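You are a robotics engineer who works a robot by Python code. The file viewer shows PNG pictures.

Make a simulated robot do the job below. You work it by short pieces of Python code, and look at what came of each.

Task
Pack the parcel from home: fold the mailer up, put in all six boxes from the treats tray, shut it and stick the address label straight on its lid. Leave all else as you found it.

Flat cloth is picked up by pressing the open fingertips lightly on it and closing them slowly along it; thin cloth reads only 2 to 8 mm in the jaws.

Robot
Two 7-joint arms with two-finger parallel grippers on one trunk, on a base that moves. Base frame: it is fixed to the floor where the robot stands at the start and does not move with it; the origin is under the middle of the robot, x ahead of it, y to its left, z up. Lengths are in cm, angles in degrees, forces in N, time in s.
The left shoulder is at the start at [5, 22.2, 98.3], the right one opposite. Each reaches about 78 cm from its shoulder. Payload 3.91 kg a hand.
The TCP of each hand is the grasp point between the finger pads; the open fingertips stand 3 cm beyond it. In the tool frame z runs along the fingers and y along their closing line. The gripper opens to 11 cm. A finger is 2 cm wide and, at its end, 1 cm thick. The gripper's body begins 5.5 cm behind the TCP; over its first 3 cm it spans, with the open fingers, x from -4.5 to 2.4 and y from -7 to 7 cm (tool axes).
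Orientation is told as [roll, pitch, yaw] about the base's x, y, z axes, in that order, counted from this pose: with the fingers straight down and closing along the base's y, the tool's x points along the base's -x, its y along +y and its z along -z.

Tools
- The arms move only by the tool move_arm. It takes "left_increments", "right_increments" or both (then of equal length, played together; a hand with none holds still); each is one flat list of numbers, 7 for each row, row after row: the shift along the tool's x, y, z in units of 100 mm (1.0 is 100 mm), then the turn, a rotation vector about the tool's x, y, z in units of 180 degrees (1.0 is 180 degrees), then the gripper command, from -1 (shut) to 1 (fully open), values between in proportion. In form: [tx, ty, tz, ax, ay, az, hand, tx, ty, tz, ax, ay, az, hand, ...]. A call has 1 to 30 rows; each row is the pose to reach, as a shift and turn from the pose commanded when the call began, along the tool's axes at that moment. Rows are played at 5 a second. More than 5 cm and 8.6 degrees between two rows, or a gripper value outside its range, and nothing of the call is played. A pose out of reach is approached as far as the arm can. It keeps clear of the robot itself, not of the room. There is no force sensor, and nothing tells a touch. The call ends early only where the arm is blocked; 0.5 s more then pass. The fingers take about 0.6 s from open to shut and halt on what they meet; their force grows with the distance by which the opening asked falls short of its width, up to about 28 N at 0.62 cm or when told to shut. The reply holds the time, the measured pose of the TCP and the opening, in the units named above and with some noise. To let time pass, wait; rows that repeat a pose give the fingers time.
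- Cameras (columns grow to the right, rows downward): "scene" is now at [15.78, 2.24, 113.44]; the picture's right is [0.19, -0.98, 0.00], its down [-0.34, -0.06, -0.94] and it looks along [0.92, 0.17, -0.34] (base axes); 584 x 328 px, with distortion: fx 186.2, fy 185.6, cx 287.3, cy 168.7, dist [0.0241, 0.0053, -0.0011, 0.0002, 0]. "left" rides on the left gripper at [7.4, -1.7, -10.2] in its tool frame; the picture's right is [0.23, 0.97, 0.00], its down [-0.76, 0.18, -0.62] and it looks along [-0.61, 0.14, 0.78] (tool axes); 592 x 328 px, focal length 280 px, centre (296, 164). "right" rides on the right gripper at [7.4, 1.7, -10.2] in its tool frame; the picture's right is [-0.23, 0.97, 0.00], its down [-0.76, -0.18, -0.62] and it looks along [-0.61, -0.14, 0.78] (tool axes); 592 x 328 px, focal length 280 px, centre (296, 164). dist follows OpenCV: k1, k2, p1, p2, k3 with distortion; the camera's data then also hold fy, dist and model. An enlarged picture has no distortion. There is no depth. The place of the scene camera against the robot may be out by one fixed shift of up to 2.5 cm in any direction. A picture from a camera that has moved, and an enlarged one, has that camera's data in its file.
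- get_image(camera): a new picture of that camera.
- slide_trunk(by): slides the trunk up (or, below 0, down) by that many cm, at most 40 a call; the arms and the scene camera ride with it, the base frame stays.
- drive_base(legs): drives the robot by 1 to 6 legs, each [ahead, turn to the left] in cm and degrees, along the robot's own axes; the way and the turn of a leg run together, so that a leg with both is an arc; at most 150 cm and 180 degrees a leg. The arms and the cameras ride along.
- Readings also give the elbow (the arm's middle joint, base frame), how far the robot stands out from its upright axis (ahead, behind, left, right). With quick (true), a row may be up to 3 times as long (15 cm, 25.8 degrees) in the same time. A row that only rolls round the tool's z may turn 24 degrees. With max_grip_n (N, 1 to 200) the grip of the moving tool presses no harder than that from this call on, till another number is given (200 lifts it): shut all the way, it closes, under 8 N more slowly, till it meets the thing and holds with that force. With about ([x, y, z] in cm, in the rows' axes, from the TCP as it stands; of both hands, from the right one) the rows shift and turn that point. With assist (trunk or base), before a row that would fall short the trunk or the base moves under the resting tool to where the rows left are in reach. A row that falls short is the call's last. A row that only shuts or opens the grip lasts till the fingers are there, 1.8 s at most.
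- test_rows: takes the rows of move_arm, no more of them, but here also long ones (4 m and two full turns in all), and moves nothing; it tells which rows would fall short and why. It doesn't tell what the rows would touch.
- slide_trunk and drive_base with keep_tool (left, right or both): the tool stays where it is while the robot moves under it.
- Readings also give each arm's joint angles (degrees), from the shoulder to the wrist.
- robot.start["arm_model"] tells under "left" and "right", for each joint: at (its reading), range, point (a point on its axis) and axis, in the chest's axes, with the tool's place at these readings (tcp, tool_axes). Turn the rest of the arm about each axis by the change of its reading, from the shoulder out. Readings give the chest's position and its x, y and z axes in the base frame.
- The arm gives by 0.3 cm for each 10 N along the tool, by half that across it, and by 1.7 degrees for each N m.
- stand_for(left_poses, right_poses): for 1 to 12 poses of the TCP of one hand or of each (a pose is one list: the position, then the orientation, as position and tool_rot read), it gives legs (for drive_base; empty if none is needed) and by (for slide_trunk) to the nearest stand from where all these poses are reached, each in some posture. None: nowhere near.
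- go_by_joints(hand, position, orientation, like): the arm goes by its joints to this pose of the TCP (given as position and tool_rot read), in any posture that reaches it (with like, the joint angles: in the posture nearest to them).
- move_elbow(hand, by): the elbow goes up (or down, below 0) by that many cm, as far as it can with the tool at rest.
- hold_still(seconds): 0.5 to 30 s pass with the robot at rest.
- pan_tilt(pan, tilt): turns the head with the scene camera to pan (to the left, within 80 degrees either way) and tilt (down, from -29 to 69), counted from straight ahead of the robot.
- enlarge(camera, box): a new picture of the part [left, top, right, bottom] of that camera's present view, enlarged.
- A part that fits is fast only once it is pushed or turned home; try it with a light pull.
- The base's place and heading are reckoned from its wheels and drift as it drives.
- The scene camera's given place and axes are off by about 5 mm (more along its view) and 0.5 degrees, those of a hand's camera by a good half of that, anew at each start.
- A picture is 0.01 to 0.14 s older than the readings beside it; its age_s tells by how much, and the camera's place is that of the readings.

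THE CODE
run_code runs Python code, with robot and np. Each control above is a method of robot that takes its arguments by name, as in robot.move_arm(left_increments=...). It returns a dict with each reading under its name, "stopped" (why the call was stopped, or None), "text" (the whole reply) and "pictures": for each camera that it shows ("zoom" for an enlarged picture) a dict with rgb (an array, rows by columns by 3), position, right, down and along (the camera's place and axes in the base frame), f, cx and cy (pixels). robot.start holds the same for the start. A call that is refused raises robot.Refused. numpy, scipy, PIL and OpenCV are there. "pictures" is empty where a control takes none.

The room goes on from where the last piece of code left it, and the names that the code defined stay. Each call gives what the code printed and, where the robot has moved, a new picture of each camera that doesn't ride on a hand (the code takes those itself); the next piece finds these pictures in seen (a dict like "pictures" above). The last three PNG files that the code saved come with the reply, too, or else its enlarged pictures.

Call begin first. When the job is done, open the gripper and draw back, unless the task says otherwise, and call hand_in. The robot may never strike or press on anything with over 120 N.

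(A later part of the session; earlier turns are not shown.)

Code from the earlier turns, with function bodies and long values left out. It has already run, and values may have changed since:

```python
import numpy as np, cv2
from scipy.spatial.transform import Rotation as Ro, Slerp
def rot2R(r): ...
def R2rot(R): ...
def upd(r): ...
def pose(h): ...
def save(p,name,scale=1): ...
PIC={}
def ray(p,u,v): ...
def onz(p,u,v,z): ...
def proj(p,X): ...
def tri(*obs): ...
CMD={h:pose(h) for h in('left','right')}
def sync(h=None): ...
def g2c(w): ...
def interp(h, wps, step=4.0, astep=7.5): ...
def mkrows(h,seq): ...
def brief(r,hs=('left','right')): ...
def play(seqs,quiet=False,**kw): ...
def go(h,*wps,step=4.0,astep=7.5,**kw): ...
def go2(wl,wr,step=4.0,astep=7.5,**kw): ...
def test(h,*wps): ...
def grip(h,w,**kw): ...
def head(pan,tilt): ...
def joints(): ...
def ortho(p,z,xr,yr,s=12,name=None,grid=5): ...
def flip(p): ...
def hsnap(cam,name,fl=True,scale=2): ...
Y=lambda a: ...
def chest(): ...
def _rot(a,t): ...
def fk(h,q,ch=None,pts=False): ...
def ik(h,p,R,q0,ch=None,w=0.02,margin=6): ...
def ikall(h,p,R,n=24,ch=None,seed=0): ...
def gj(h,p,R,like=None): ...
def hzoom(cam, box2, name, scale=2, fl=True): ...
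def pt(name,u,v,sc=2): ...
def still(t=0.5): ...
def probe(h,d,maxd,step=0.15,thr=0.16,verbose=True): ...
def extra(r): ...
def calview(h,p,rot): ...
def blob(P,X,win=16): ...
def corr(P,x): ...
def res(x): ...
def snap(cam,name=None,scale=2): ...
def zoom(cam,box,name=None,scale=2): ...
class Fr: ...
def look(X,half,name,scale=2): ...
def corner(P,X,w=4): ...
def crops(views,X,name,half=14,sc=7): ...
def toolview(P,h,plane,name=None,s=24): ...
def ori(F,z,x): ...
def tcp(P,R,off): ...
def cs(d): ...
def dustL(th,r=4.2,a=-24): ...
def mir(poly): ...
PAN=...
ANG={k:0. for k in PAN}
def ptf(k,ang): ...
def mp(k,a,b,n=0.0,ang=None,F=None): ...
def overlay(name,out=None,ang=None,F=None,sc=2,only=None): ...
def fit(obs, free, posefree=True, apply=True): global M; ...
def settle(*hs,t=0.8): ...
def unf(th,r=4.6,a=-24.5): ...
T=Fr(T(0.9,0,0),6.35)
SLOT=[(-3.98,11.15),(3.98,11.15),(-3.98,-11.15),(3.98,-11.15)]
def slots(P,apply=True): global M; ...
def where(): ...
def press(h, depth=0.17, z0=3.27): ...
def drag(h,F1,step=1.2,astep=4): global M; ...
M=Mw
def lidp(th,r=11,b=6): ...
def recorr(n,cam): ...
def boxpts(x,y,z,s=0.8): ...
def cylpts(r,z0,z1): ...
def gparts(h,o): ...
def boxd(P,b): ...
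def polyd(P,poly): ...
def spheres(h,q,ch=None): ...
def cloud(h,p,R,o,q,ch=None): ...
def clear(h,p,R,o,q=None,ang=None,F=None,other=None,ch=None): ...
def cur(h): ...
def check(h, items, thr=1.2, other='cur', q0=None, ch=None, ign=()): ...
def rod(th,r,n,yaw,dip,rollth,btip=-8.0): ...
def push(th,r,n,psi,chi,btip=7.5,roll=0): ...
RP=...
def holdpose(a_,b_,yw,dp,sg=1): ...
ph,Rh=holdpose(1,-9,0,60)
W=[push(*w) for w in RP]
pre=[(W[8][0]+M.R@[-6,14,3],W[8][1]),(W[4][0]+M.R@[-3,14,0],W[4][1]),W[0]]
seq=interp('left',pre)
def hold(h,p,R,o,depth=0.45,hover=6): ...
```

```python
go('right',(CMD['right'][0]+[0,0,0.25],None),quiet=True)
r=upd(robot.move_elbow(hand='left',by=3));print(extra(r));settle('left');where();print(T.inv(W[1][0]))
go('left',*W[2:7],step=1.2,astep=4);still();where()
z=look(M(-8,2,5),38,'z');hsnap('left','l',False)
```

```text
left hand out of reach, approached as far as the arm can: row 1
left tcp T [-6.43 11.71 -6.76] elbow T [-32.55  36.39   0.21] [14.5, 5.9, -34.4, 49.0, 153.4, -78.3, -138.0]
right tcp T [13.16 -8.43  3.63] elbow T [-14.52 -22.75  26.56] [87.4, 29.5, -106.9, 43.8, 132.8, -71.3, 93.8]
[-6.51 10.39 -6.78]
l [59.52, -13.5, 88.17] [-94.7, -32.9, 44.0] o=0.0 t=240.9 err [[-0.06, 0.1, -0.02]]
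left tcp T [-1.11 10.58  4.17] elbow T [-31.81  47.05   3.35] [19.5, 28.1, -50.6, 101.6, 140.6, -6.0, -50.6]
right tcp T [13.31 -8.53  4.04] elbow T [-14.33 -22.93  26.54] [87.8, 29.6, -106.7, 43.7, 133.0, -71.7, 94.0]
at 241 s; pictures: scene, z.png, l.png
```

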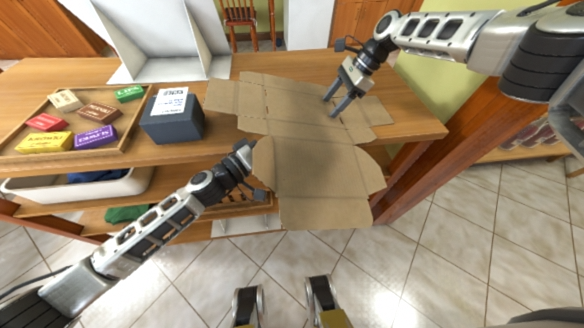

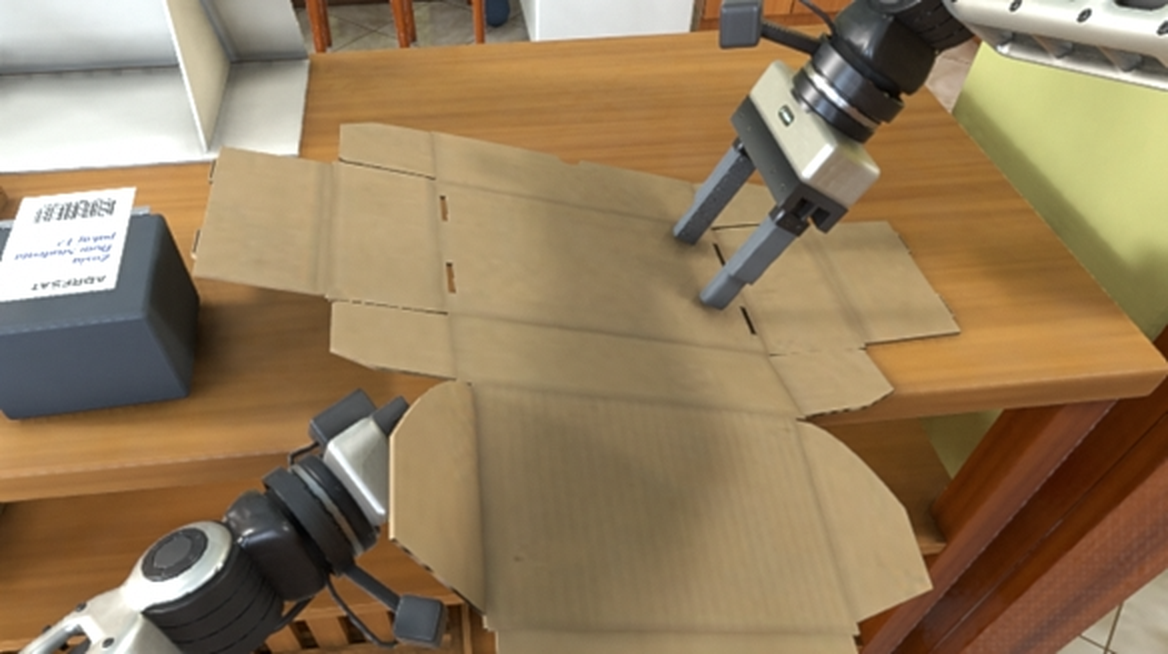

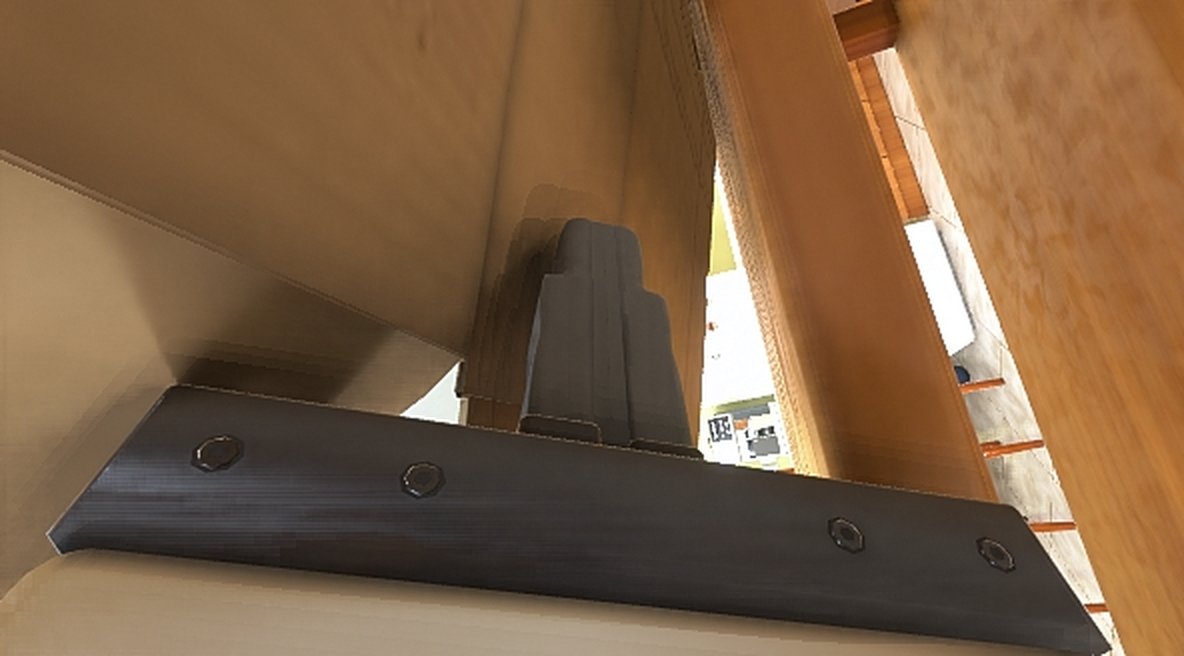

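```python
go('left',W[5],W[4],W[3],push(0,10.2,3.6,32,15,8.5),step=1.2,astep=4);still();where()
go('right',(pose('right')[0]+[0,0,4],None));settle('left','right')
z=look(M(-8,2,0),38,'z');slots(z);overlay('z')
```

```text
l [54.01, -13.16, 78.33] [-179.8, -58.7, 112.5] o=0.0 t=245.0 err [[-0.04, 0.15, 0.18]]
left tcp T [-6.57 11.54 -5.71] elbow T [-34.74  33.85  -1.11] [9.2, -0.2, -18.3, 54.3, 135.9, -79.8, -129.8]
right tcp T [13.19 -8.42  3.45] elbow T [-14.27 -22.56  26.57] [87.4, 29.6, -106.9, 43.9, 132.8, -71.3, 93.8]
r [75.84, -30.84, 92.05] [0.1, 30.1, -82.7] o=7.0 t=246.2 err [[0.0, -0.02, 0.57]]
slots not found 1
at 247 s; pictures: scene, z.png, z_o.png
```

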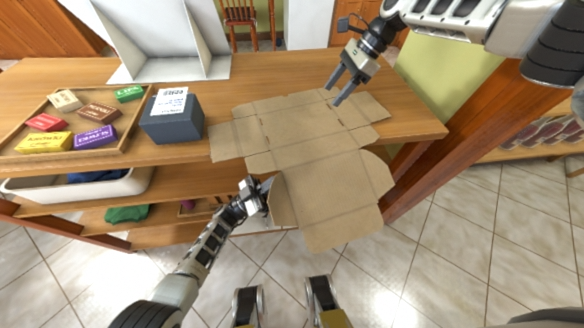

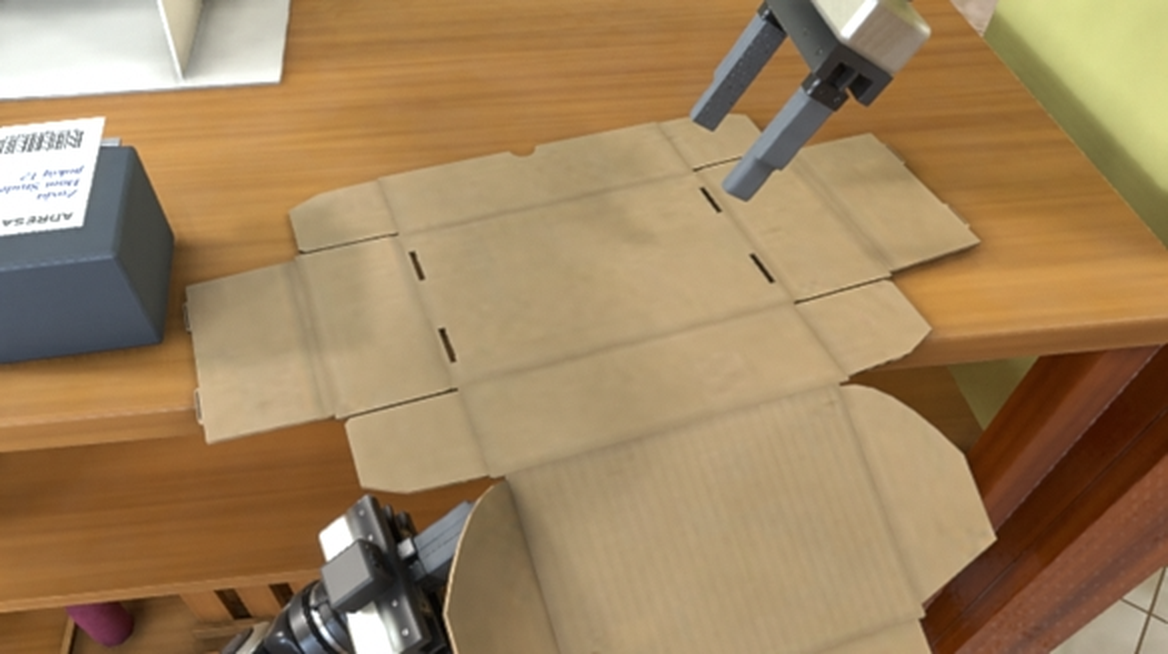

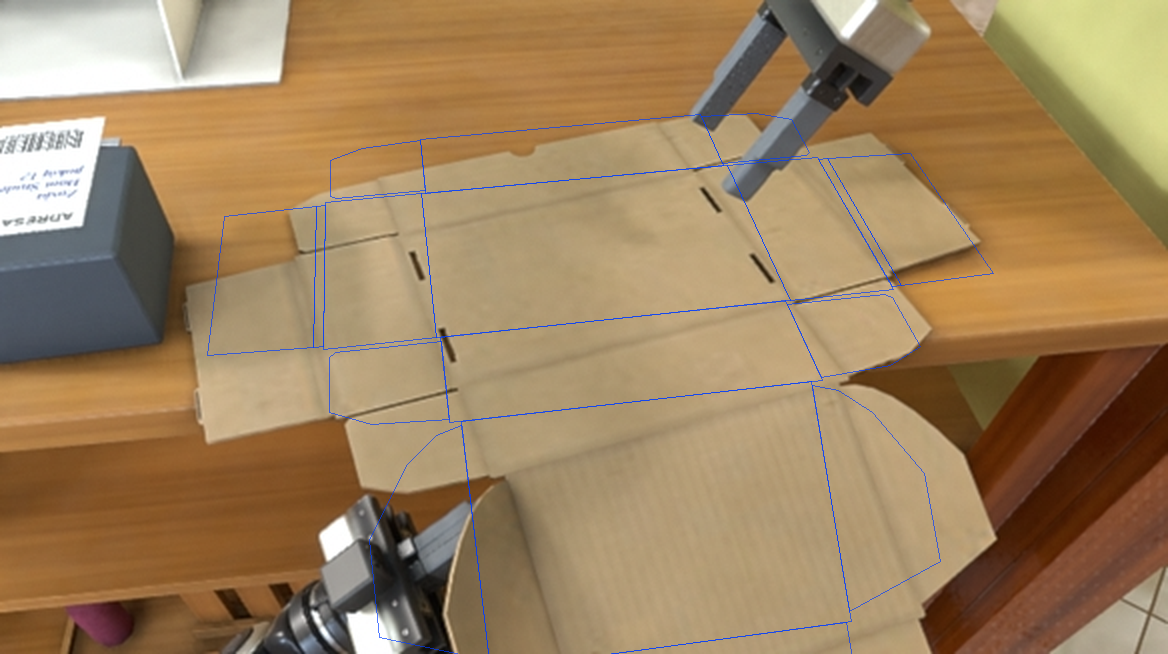

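```python
fit([('z',206,441,'siP',-7,26.3),('z',979,240,'siN',-7,-26.3),('z',455,390,'base',-7.55,11.6,.1),('z',396,234,'base',7.55,11.6,.1),('z',796,302,'base',-7.55,-11.6,.1),('z',996,538,'dN',-26.5,-16.9),('z',922,615,'lid',-29.3,-10.8),('z',490,476,'back',-14.65,11.5),('z',448,600,'dP',-21.1,16.9)],['lid','back','dP'])
slots(PIC['z']);overlay('z')
def com(ang=None):
    tot=0;c=np.zeros(3)
    for k,v in PAN.items():
        V=np.array(v[3]);W_=np.roll(V,-1,0);cr=V[:,0]*W_[:,1]-V[:,1]*W_[:,0];A=cr.sum()/2;g=((V+W_)*cr[:,None]).sum(0)/6/A
        tot+=abs(A);c+=abs(A)*mp(k,g[0],g[1],0,ang)
    return c/tot
print(T.inv(com()))
```

```text
Fr([ 71.09 -20.72  84.03],17.87) {'lid': -24.1, 'back': -0.0, 'dP': 36.3} res cm [0.24 0.7  0.28 0.22 0.29 0.07 0.24 0.05 0.27]
4 Fr([ 70.98 -20.74  84.03],17.99) inT [9.48 2.14 0.  ] 11.6 res [0.04 0.05 0.04 0.02]
[ 2.27  0.63 -1.07]
at 247 s; pictures: z_o.png
```

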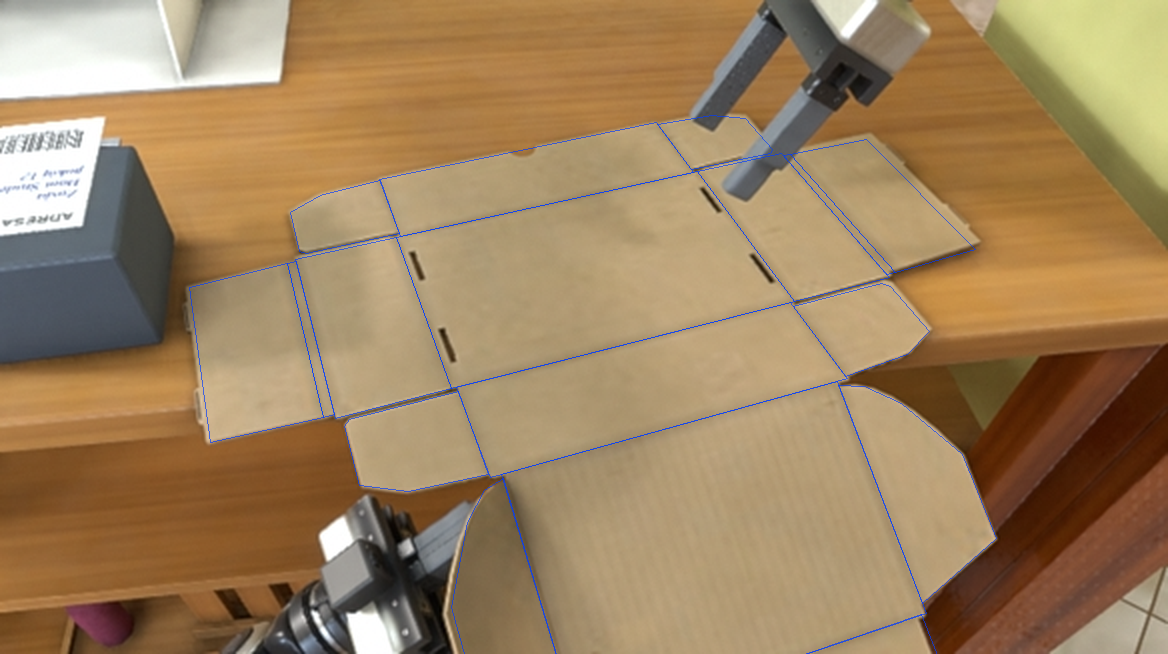

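```python
Rr=ori(M,[0,0,-1],[-1,0,0]);pr=M(-1.0,3.5,3.25)
check('right',[(pr,Rr,9.5,{'back':t}) for t in(0,45,60,70,80)],other='cur',ign=('fing-table','fing-base'))
print(test('right',(pr+[0,0,8],Rr),(pr,Rr)))
go('right',(CMD['right'][0]+[0,0,3],None))
hold('right',pr,Rr,9.5,0.5)
p=CMD['left'][0]
go('left',(p+M.R@[0,2,-2.5],None),(p+M.R@[0,14,-2.5],None),step=2);settle('left');where()
z=look(M(-10,4,0),38,'z');slots(z)
```

```text
0  [  93   13 -108   64  100  -75   38] {}
1  [  93   13 -108   64  100  -75   38] {}
2  [  93   13 -108   64  100  -75   38] {}
3  [  93   13 -108   64  100  -75   38] {}
4  [  93   13 -108   64  100  -75   38] {'cam-lid': 0.6, 'arm-tuck': -2.2}
every row is in reach
r [75.84, -30.67, 95.03] [0.0, 30.1, -82.7] o=7.0 t=247.7 err [[-0.01, 0.12, -0.01]]
hold right lag [-0.16 -0.07  0.46] height -0.04
l [49.83, 0.08, 75.62] [179.8, -58.8, 112.7] o=0.0 t=256.4 err [[0.16, -0.07, -0.19]]
left tcp T [-9.19 25.12 -8.39] elbow T [-36.07  40.31  -0.39] [7.0, 12.1, -11.9, 49.8, 140.9, -95.3, -127.8]
right tcp T [7.63 5.31 3.21] elbow T [-11.73 -14.35  29.98] [94.6, 12.6, -112.0, 64.2, 103.7, -73.3, 37.3]
4 Fr([ 70.97 -20.74  84.03],17.76) inT [9.47 2.14 0.  ] 11.4 res [0.08 0.1  0.08 0.06]
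at 257 s; pictures: scene, z.png
```

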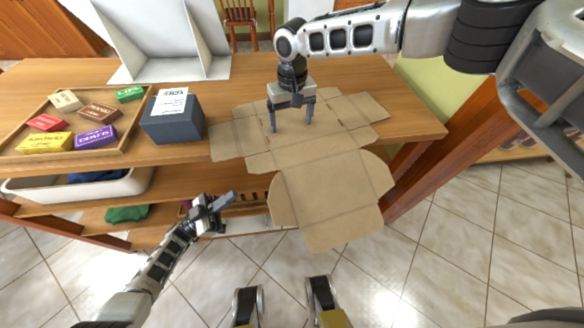

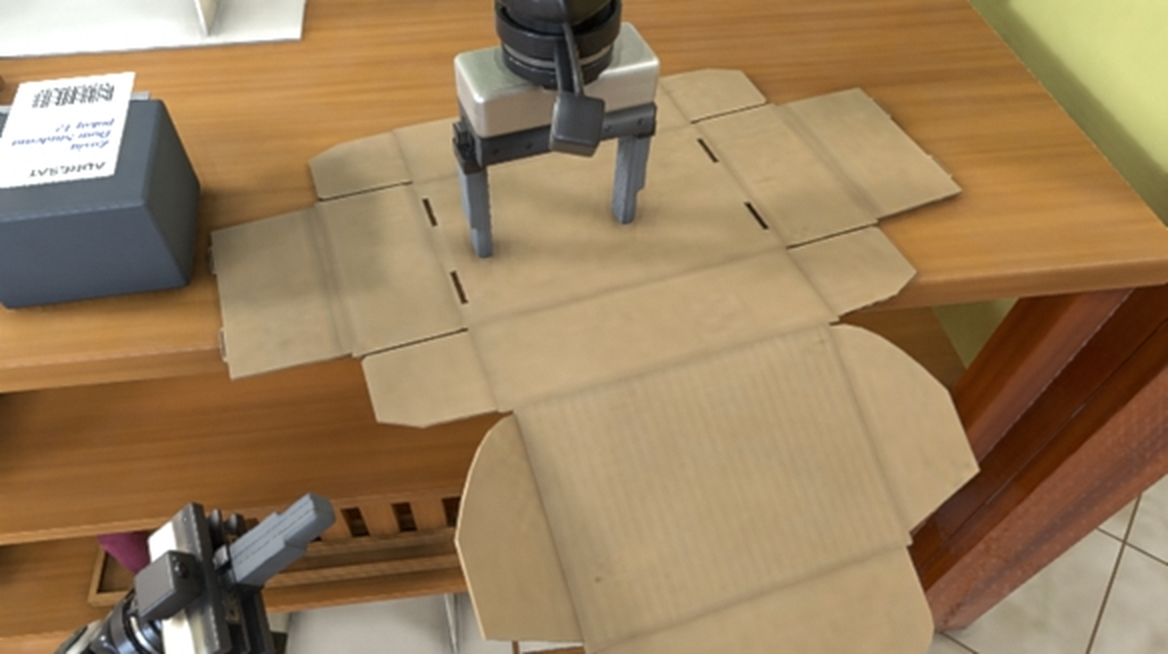

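```python
fit([('z',978,469,'dN',-26.5,-16.9),('z',911,544,'lid',-29.3,-10.8),('z',500,411,'back',-14.65,11.5),('z',456,539,'dP',-21.1,16.9),('z',484,639,'dP',-26.5,16.9)],['lid','dP'],posefree=False)
ANG['back']=0
RP=[(0,5.3,3,38,0,20),(0,5.3,1.5,38,0,8.5),(0,5.3,0.1,38,0,8.5),(15,5.3,0.1,38,3,8.5),(30,5.3,0.1,38,8,8.5),(45,5.3,0.1,38,12,8.5),(60,5.3,0.1,38,15,8.5),(72,5.3,0.1,38,15,8.5)]
W=[push(*w) for w in RP]
check('left',[w+(0,{'back':r_[0]}) for w,r_ in zip(W,RP)],thr=1.5)
print(test('left',*W))
```

```text
Fr([ 70.97 -20.74  84.03],17.76) {'lid': -24.0, 'dP': 32.3} res cm [0.19 0.09 0.19 0.13 0.09]
0  [  12    7  -14   47  142  -98 -125] {}
1  [  18   -5  -18   40  138  -89 -131] {'fing-back': 1.4}
2  [  16   -4  -18   47  137  -86 -128] {'fing-back': -0.0, 'fing-lid': 0.7, 'fing-dP': 1.4, 'body-table': 0.8}
3  [   4   -4  -18   66  139  -70 -115] {'fing-back': -0.0, 'fing-lid': 0.7, 'fing-dP': 1.4}
4  [  -5   -3  -20   84  138  -49 -103] {'fing-back': 0.0, 'fing-lid': 0.7, 'fing-dP': 1.5}
5  [ -9   2 -27  98 137 -25 -90] {'fing-back': -0.0, 'fing-lid': 0.7}
6  [ -3  14 -39 109 148   2 -81] {'fing-back': -0.0, 'fing-lid': 0.7, 'fing-dP': 1.5}
7  [  5  19 -45 115 161  18 -78] {'fing-back': -0.0, 'fing-lid': 0.7, 'fing-dP': 1.5}
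every row is in reach
at 257 s; pictures: scene
```

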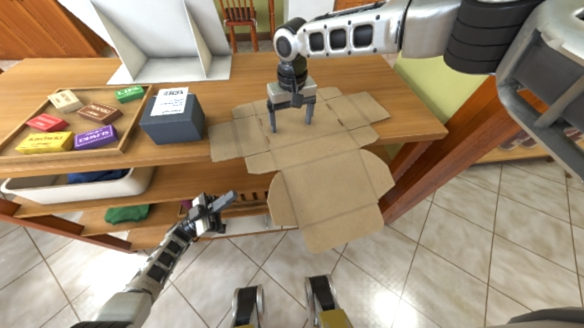

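```python
Rl=ori(M,[0.4,-0.15,-0.9],[-1,0,0])
def onp(k,a,b,n,R,off,**an):
    A=dict(ANG);A.update(an);return tcp(mp(k,a,b,n,A),R,off),R
up=[(push(30,9,1.7,32,15,24)[0],push(30,9,1.7,32,15)[1]),(push(90,5.3,0.1,32,15,24)[0]+M.R@[-8,0,4],push(90,5.3,0.1,32,15)[1]),(M(-22,22,12),Rl)]
path=[onp('dP',-19.6,14.3,n,Rl,[0.5,0,3],dP=d,lid=l) for n,d,l in((4,32,-24),(0.3,32,-24),(0.1,15,-30),(0.1,0,-34),(0.1,-14,-35))]
print(test('left',*up,*path))
check('left',[(p,R,0) for p,R,g in interp('left',up)[::3]],thr=2)
check('left',[w+(0,{'dP':d,'lid':l}) for w,(n,d,l) in zip(path,((4,32,-24),(0.3,32,-24),(0.1,15,-30),(0.1,0,-34),(0.1,-14,-35)))],q0=[70,40,-80,100,90,-60,70],thr=2)
```

```text
left hand would fall short: row 2, 3, 4, 5, 6, 7, 8 (row 2: joint 4 at its end (1 is at the shoulder); short by 0.6 cm and 3.0 degrees; another posture of the arm reaches the last pose; with assist the robot looks for a place from which the rows are in reach)
0  [  -1   14  -10   65  143  -85 -120] {}
1  [ -20   17   -9   99  144  -56 -101] {}
2  [-28  29 -13 120 146 -29 -83] {}
3  [-24  49 -20 135 161  -1 -67] {}
4 IKERR 1.2 [  0  71 -39 142 162  13 -30] {}
5 IKERR 4.6 [ 112   60 -145  142  162   26   -5] {}
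6 IKERR 9.8 [ 109   49 -145  142  162   36   -9] {}
7 IKERR 16.0 [ 104   43 -145  142  162   47  -19] {}
0  [ 78  10 -93 125  53 -98 125] {}
1  [ 76  16 -97 126  48 -94 123] {'fing-dP': -0.1}
2  [ 75  17 -99 125  45 -92 122] {'fing-dP': -0.1}
3  [  74   18 -100  124   44  -90  121] {'fing-dP': -0.1}
4  [  74   18 -101  122   43  -89  120] {'fing-dP': -0.1}
at 257 s; pictures: scene
```

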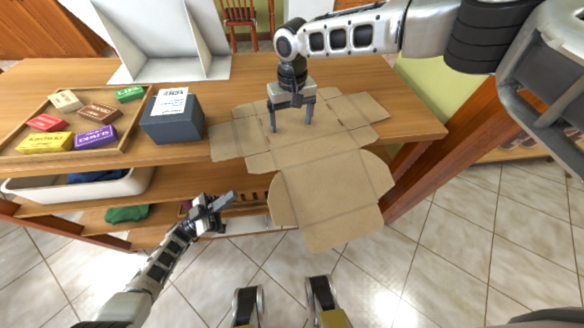

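```python
Rl=ori(M,[0.15,-0.3,-0.94],[-1,0,0])
up=[(T(-9,26,-3),push(25,9,1.7,32,15)[1]),(T(-7,25,9),push(60,5.3,0.1,25,20)[1]),(T(-5,22,14),ori(M,[0.2,-0.7,-0.7],[-1,0,0])),(T(-10,16,12),Rl)]
PP=((4,32,-24),(0.3,32,-24),(0.1,15,-30),(0.1,0,-34),(0.1,-14,-35))
path=[onp('dP',-19.6,14.3,n,Rl,[0.3,-0.3,3],dP=d,lid=l) for n,d,l in PP]
print(test('left',*up,*path))
q=check('left',[(p,R,0) for p,R,g in interp('left',up)[::3]],thr=2)
check('left',[w+(0,{'dP':d,'lid':l}) for w,(n,d,l) in zip(path,PP)],q0=[70,40,-80,100,90,-60,70],thr=2)
```

```text
every row is in reach
0  [   1   13  -10   61  143  -86 -120] {}
1  [ -14   17   -8   89  145  -59 -102] {}
2  [-16  34 -16 113 146 -27 -78] {}
3  [  4  62 -36 129 162   2 -58] {}
4  [ 102   66 -129  133  162   15  -19] {}
5  [ 106   61 -116  129   77  -26   89] {}
6  [ 113   45 -114  127   86  -44   98] {}
0  [ 75  22 -87 125  62 -83 114] {}
1  [ 72  27 -90 125  59 -78 111] {'fing-dP': -0.1}
2  [ 71  29 -91 124  57 -76 109] {'fing-dP': -0.1}
3  [ 70  29 -92 122  56 -75 107] {'fing-dP': -0.1}
4  [ 69  29 -92 121  55 -74 106] {'fing-dP': -0.1}
at 257 s; pictures: scene
```

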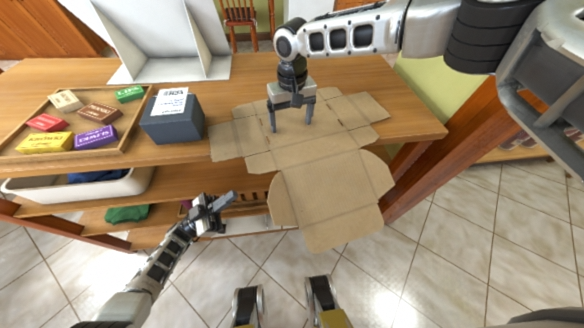

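```python
ok=go('left',*up,step=3,astep=5);settle('left');where()
if ok:
    go('left',path[0],step=2);settle('left')
    go('left',*path[1:],step=0.8);still();look(M(-16,6,0),34,'z')
    go('left',*path[-2::-1],(T(-10,22,12),Rl),step=1.5);still()
    z=look(M(-16,4,0),38,'z1');slots(z);where()
```

```text
l [49.78, -9.03, 96.01] [-17.6, -8.2, 20.7] o=0.0 t=264.2 err [[-0.31, 0.08, -0.02]]
left tcp T [-10.29  16.06  12.12] elbow T [-17.17  45.9   15.68] [60.5, 25.6, -56.3, 124.7, 65.9, -103.9, 95.9]
right tcp T [7.64 5.32 3.21] elbow T [-11.73 -14.35  29.98] [94.6, 12.6, -112.0, 64.2, 103.7, -73.3, 37.3]
l [46.66, -15.1, 89.81] [-18.2, -8.2, 20.3] o=0.0 t=266.6 err [[0.05, -0.06, 0.09]]
l [48.74, -11.6, 83.33] [-17.7, -8.4, 20.1] o=0.0 t=270.2 err [[0.03, 0.07, -0.15]]
l [49.58, -3.01, 96.03] [-17.8, -8.3, 20.0] o=0.0 t=274.4 err [[0.16, 0.14, 0.0]]
4 Fr([ 71.   -20.74  84.03],17.67) inT [9.5  2.13 0.  ] 11.3 res [0.02 0.07 0.08 0.05]
left tcp T [-9.82 22.08 11.99] elbow T [-20.37  52.57  17.9 ] [62.0, 39.7, -55.6, 128.5, 72.9, -97.6, 90.0]
right tcp T [7.64 5.33 3.21] elbow T [-11.96 -14.36  29.75] [94.8, 12.7, -111.9, 64.3, 103.8, -73.5, 37.3]
at 275 s; pictures: scene, z.png, z1.png
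```

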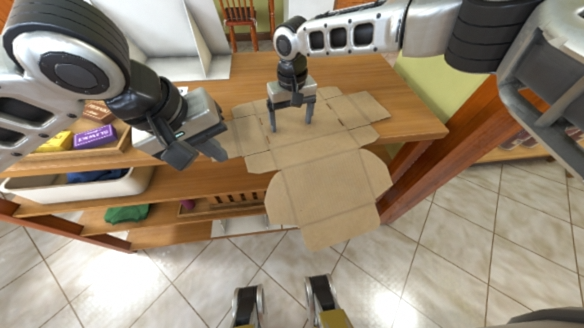

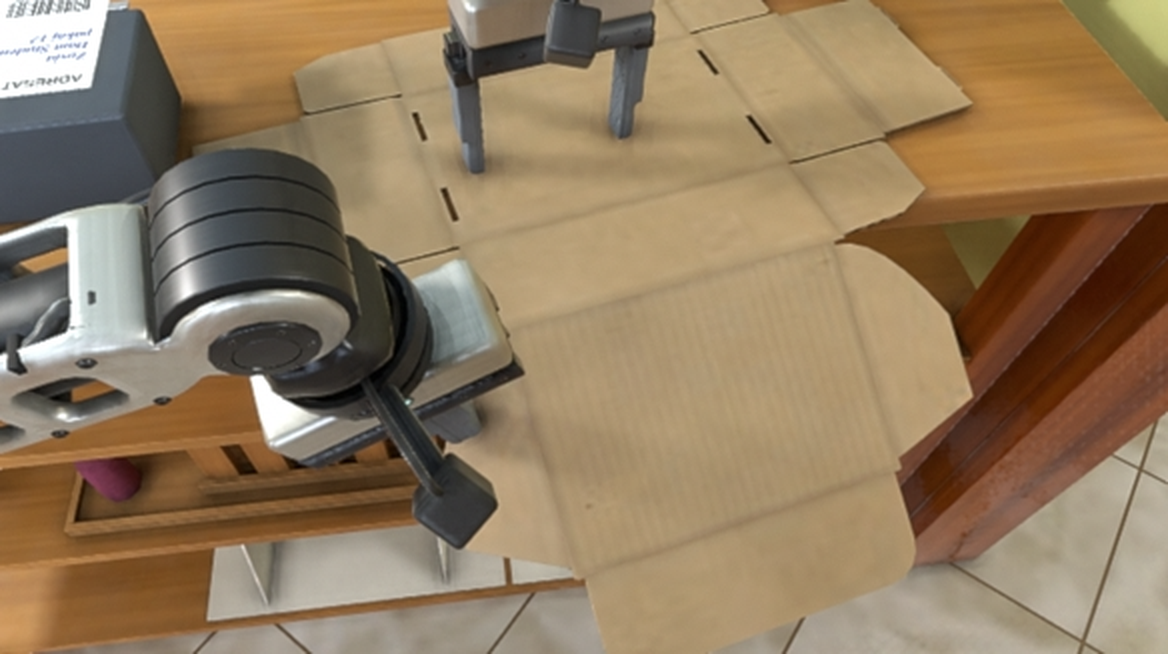

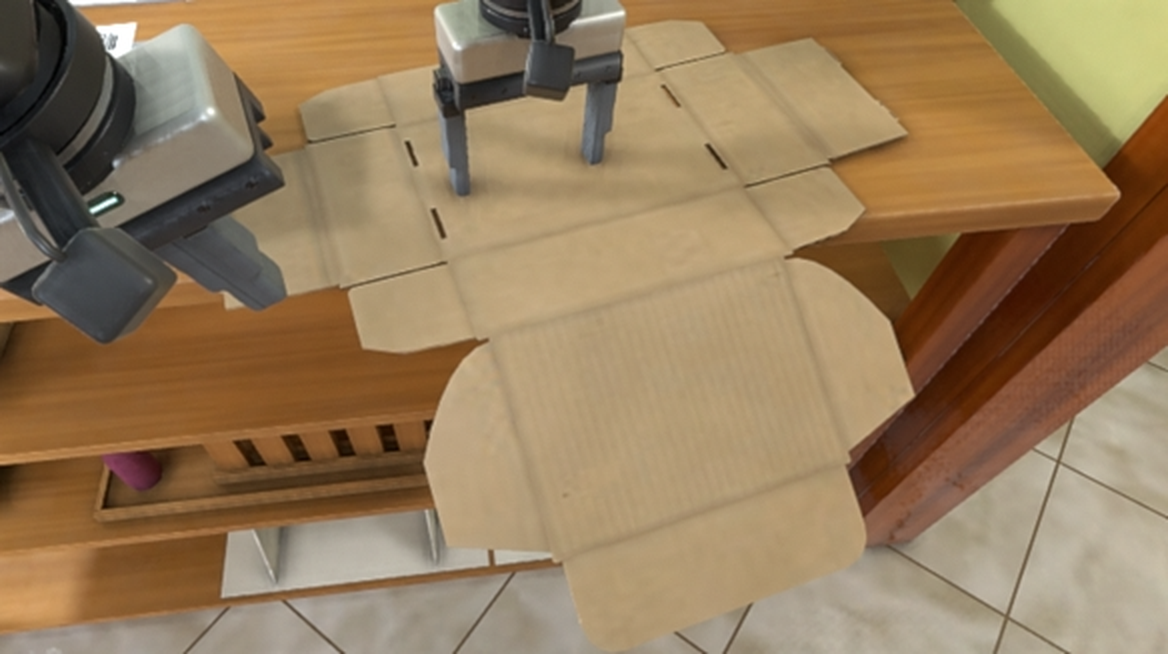

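```python
fit([('z1',914,394,'dN',-26.5,-16.9),('z1',851,463,'lid',-29.3,-10.8),('z1',476,339,'back',-14.65,11.5),('z1',425,463,'dP',-21.1,16.9),('z1',449,545,'dP',-26.5,16.9),('z1',558,561,'lid',-29.3,10.8)],['lid','dP'],posefree=False)
RP=[(0,5.3,3,36,0,20),(0,5.3,1.5,36,0,9),(0,5.3,0.1,36,0,9),(15,5.3,0.1,36,3,9),(30,5.3,0.1,36,8,9),(45,5.3,0.1,36,12,9),(60,5.3,0.1,36,15,9),(72,5.3,0.1,36,15,9)]
W=[push(*w) for w in RP]
ok=go('left',up[2],up[1],up[0],W[0],step=3,astep=5);settle('left');where()
if ok: ok=go('left',W[1],step=1.5)
if ok:
    settle('left');go('left',*W[2:5],step=0.8,astep=3);still()
    print('holder lag',pose('right')[0]-CMD['right'][0])
ANG['back']=30
z=look(M(-10,2,3),38,'z');overlay('z');hsnap('left','l',False)
```

```text
Fr([ 71.   -20.74  84.03],17.67) {'lid': -27.5, 'dP': 17.4} res cm [0.2  0.13 0.1  0.11 0.35 0.5 ]
l [52.13, -3.95, 78.58] [179.9, -54.2, 107.6] o=0.0 t=281.8 err [[0.0, -0.11, -0.01]]
left tcp T [-7.45 20.92 -5.48] elbow T [-30.26  44.3    2.22] [21.2, 22.0, -55.2, 50.1, -1.6, 88.8, 39.3]
right tcp T [7.64 5.32 3.21] elbow T [-12.06 -14.59  29.87] [94.9, 12.7, -111.9, 64.4, 103.7, -73.4, 37.4]
l [55.59, -14.34, 80.01] [-180.0, -54.2, 107.6] o=0.0 t=284.7 err [[0.12, -0.02, -0.08]]
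l [54.49, -14.2, 84.45] [-131.6, -48.4, 77.1] o=0.0 t=288.6 err [[-0.17, 0.38, -0.18]]
holder lag [0.14 0.01 0.52]
at 289 s; pictures: scene, z.png, z_o.png, l.png
```

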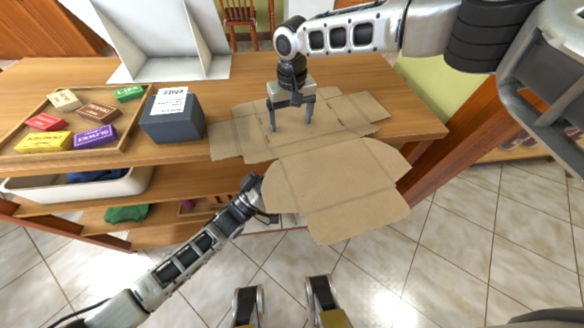

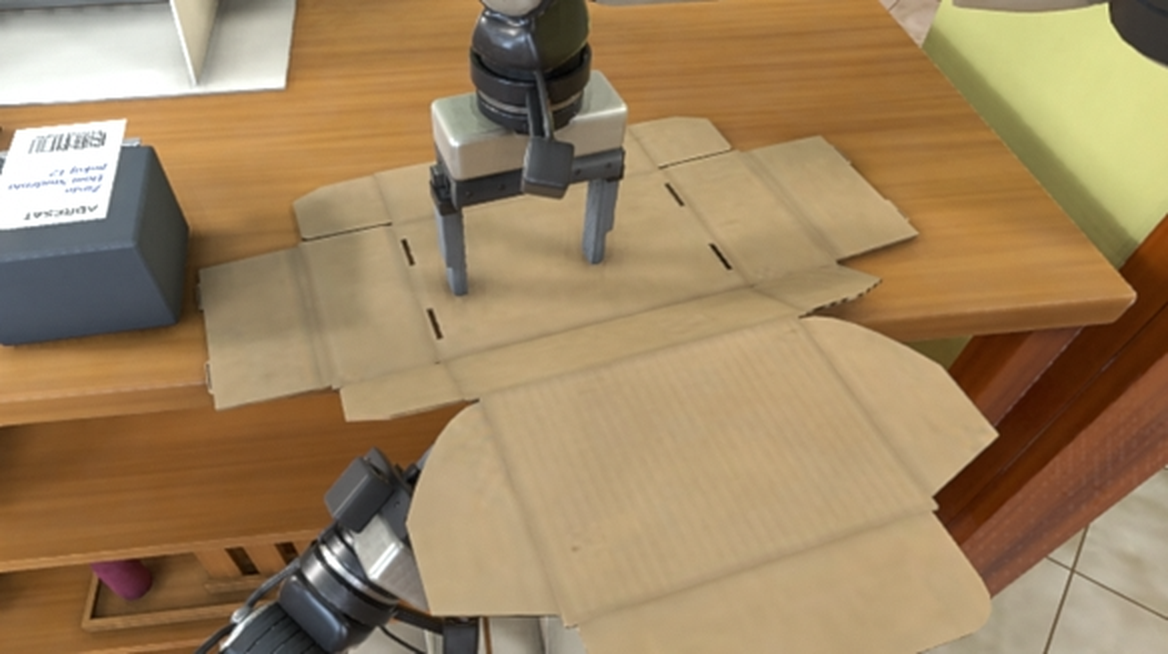

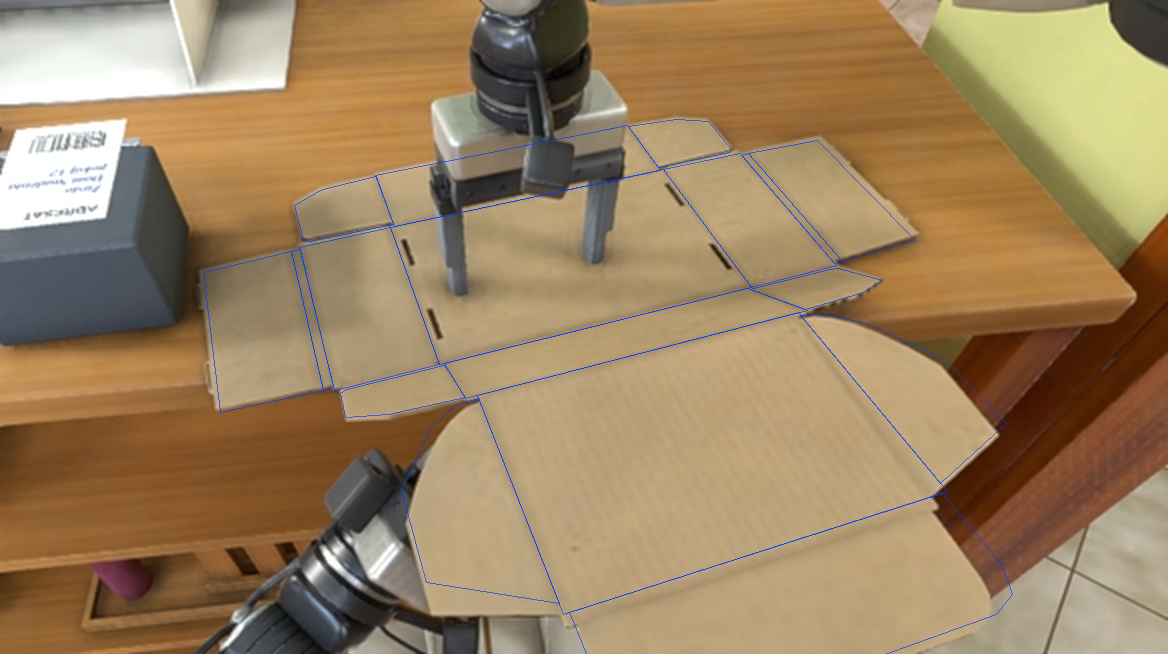

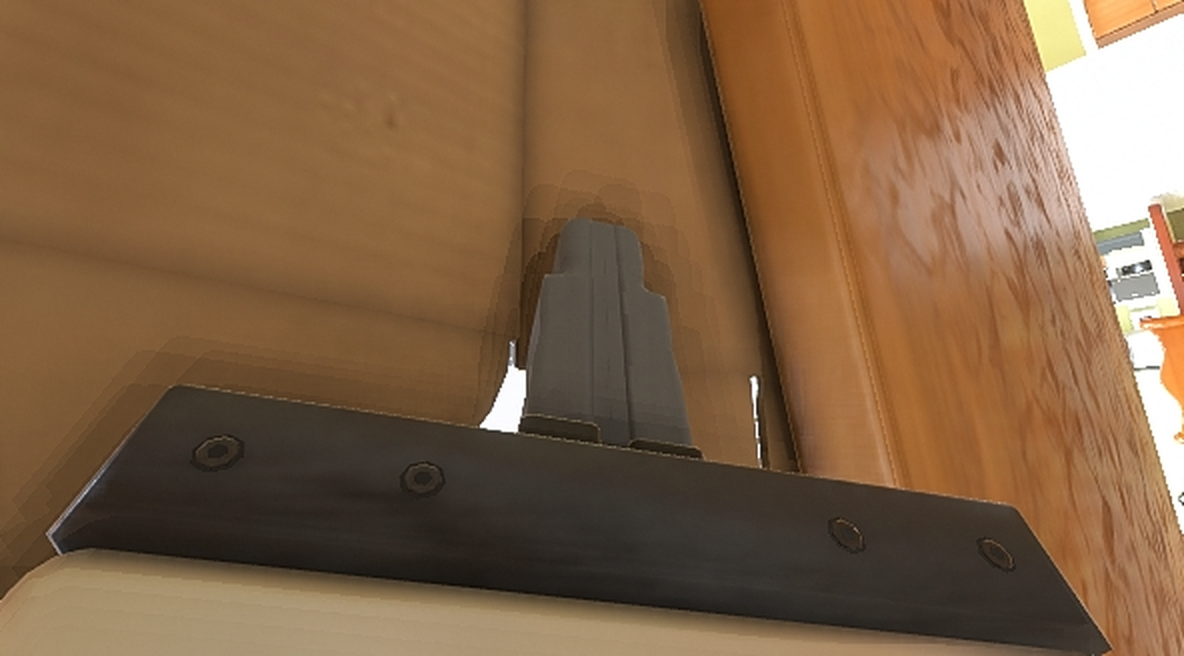

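```python
ANG['lid']=-30;ANG['dP']=5
go('left',*W[5:],push(76,5.3,0.1,36,15,9),step=0.8,astep=3);still();print('holder lag',pose('right')[0]-CMD['right'][0])
ANG['back']=76
z=look(M(-10,2,8),38,'z');overlay('z')
go('left',*W[6:3:-1],push(22,5.3,0.5,36,8,9),push(22,5.3,2,36,8,22),step=1.5,astep=4);settle('left');where()
ANG['back']=40
z=look(M(-12,2,4),42,'z1');overlay('z1')
```

```text
l [56.54, -13.83, 89.42] [-86.2, -19.6, 53.7] o=0.0 t=293.2 err [[-0.21, 0.1, 0.28]]
holder lag [0.17 0.03 0.5 ]
l [49.97, -2.38, 82.01] [-143.4, -51.4, 86.2] o=0.0 t=298.6 err [[-0.06, 0.03, -0.0]]
left tcp T [-9.38 22.66 -2.05] elbow T [-38.59  50.4    3.06] [4.1, 35.4, -47.7, 84.0, 10.3, 60.5, 45.5]
right tcp T [7.97 5.36 3.25] elbow T [-11.9  -14.55  29.94] [94.8, 12.6, -111.9, 64.1, 103.6, -73.3, 37.6]
at 299 s; pictures: scene, z_o.png, z1.png, z1_o.png
```

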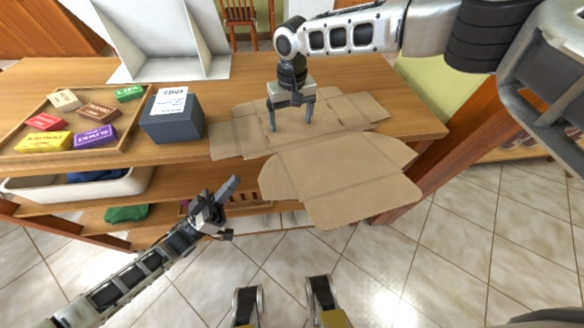

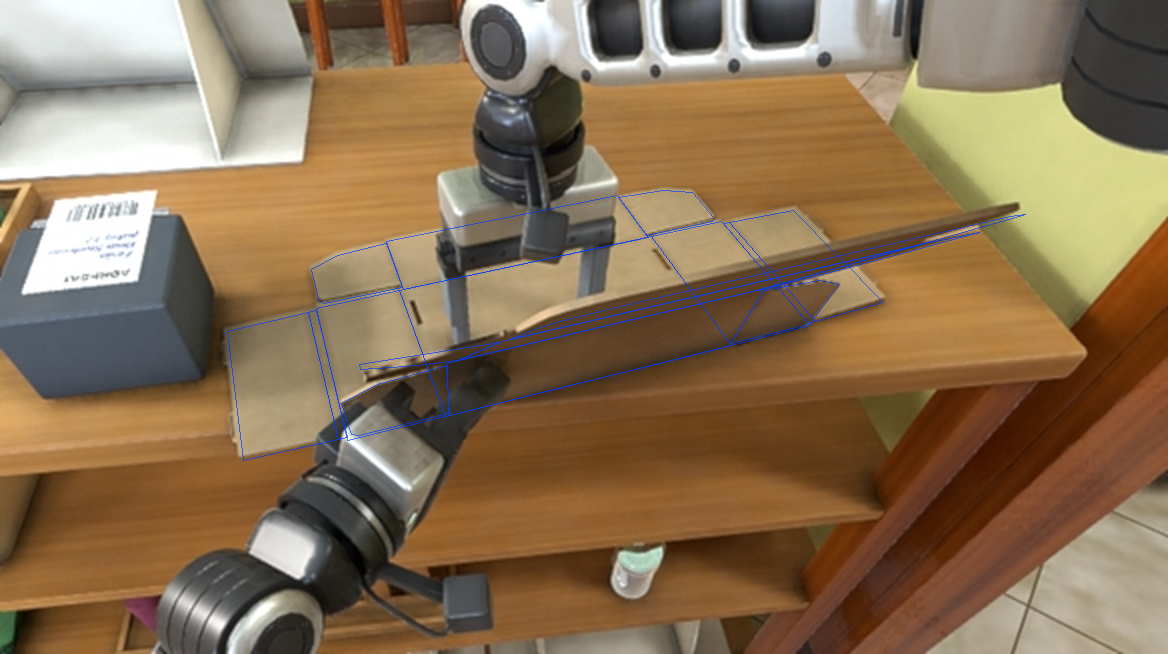

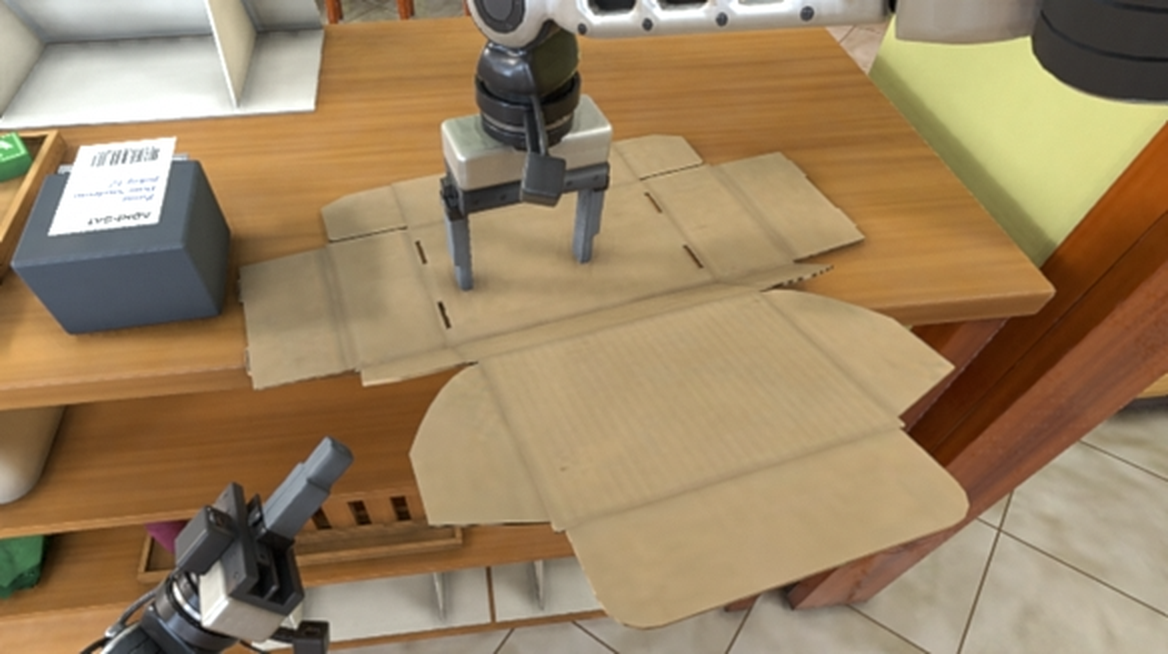

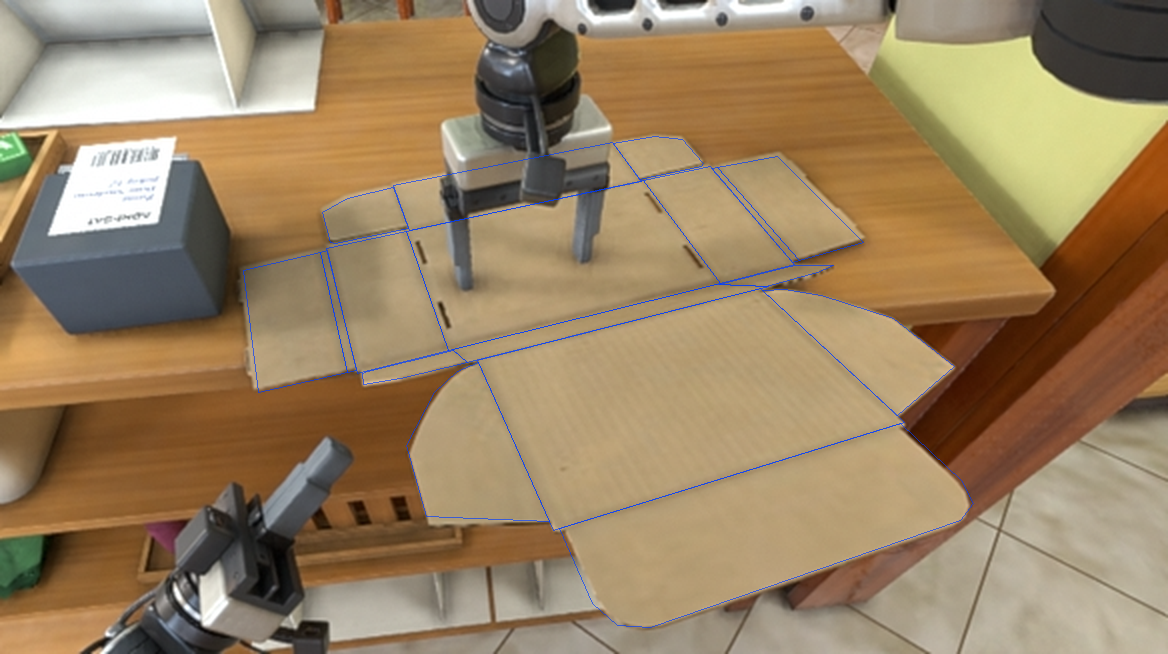

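```python
def twist(h,deg,shift=(0,0),astep=2.0):
    p,R=CMD[h]; go(h,(p+T.R@np.array([shift[0],shift[1],0.]),Ro.from_euler('z',deg,degrees=True).as_matrix()@R),astep=astep,step=0.6);still()
def findslots(name='z',span=25,rad=4):
    # search the pose near M, then refine
    global M
    P=PIC[name];g=cv2.GaussianBlur(P['rgb'][...,0].astype('f4'),(0,0),1.0);bg=cv2.medianBlur(P['rgb'][...,0].copy(),21).astype('f4')
    dk=np.clip((bg-g)/(bg+1),0,0.35)*(bg>110)
    loc=np.array([[a+t,b,0.25] for a,b in SLOT for t in(-1.1,0,1.1)]);off=np.array([[a+t,b,0.25] for a,b in SLOT for t in(-2.3,2.3)])
    best=(-9,None);dx=np.arange(-rad,rad+.01,0.2);G=np.stack(np.meshgrid(dx,dx),-1).reshape(-1,2)
    for an in np.arange(M.ang-span,M.ang+span+.1,1.0):
        F=Fr(M.o,an);X=np.vstack([loc,off])@F.R.T+F.o
        XX=(X[None]+np.c_[G,np.zeros(len(G))][:,None]).reshape(-1,3)-P['position']
        d=XX@P['along'];u=np.clip((XX@P['right']/d*P['f']+P['cx']).round().astype(int),0,g.shape[1]-1);v=np.clip((XX@P['down']/d*P['f']+P['cy']).round().astype(int),0,g.shape[0]-1)
        s_=dk[v,u].reshape(len(G),-1);sc=s_[:,:12].sum(1)-s_[:,12:].sum(1);i=sc.argmax()
        if sc[i]>best[0]: best=(sc[i],Fr(M.o+[G[i,0],G[i,1],0],an))
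    M=best[1];print('score',round(float(best[0]),2),M);slots(P)
twist('right',30)
M=Fr(M.o,M.ang+13)
z=look(M(-8,2,4),42,'z');findslots();overlay('z');print(T.inv(com()),M.inv(pose('right')[0]))
```

```text
r [69.04, -17.74, 87.19] [-0.1, -0.1, 47.6] o=9.48 t=302.7 err [[0.09, -0.02, 0.41]]
score 3.56 Fr([ 71.4  -20.54  84.03],17.67)
4 Fr([ 71.31 -20.56  84.03],18.19) inT [9.83 2.27 0.  ] 11.8 res [0.06 0.09 0.06 0.03]
[3.04 0.85 2.39] [-1.28  3.39  3.15]
at 303 s; pictures: scene, z.png, z_o.png
```

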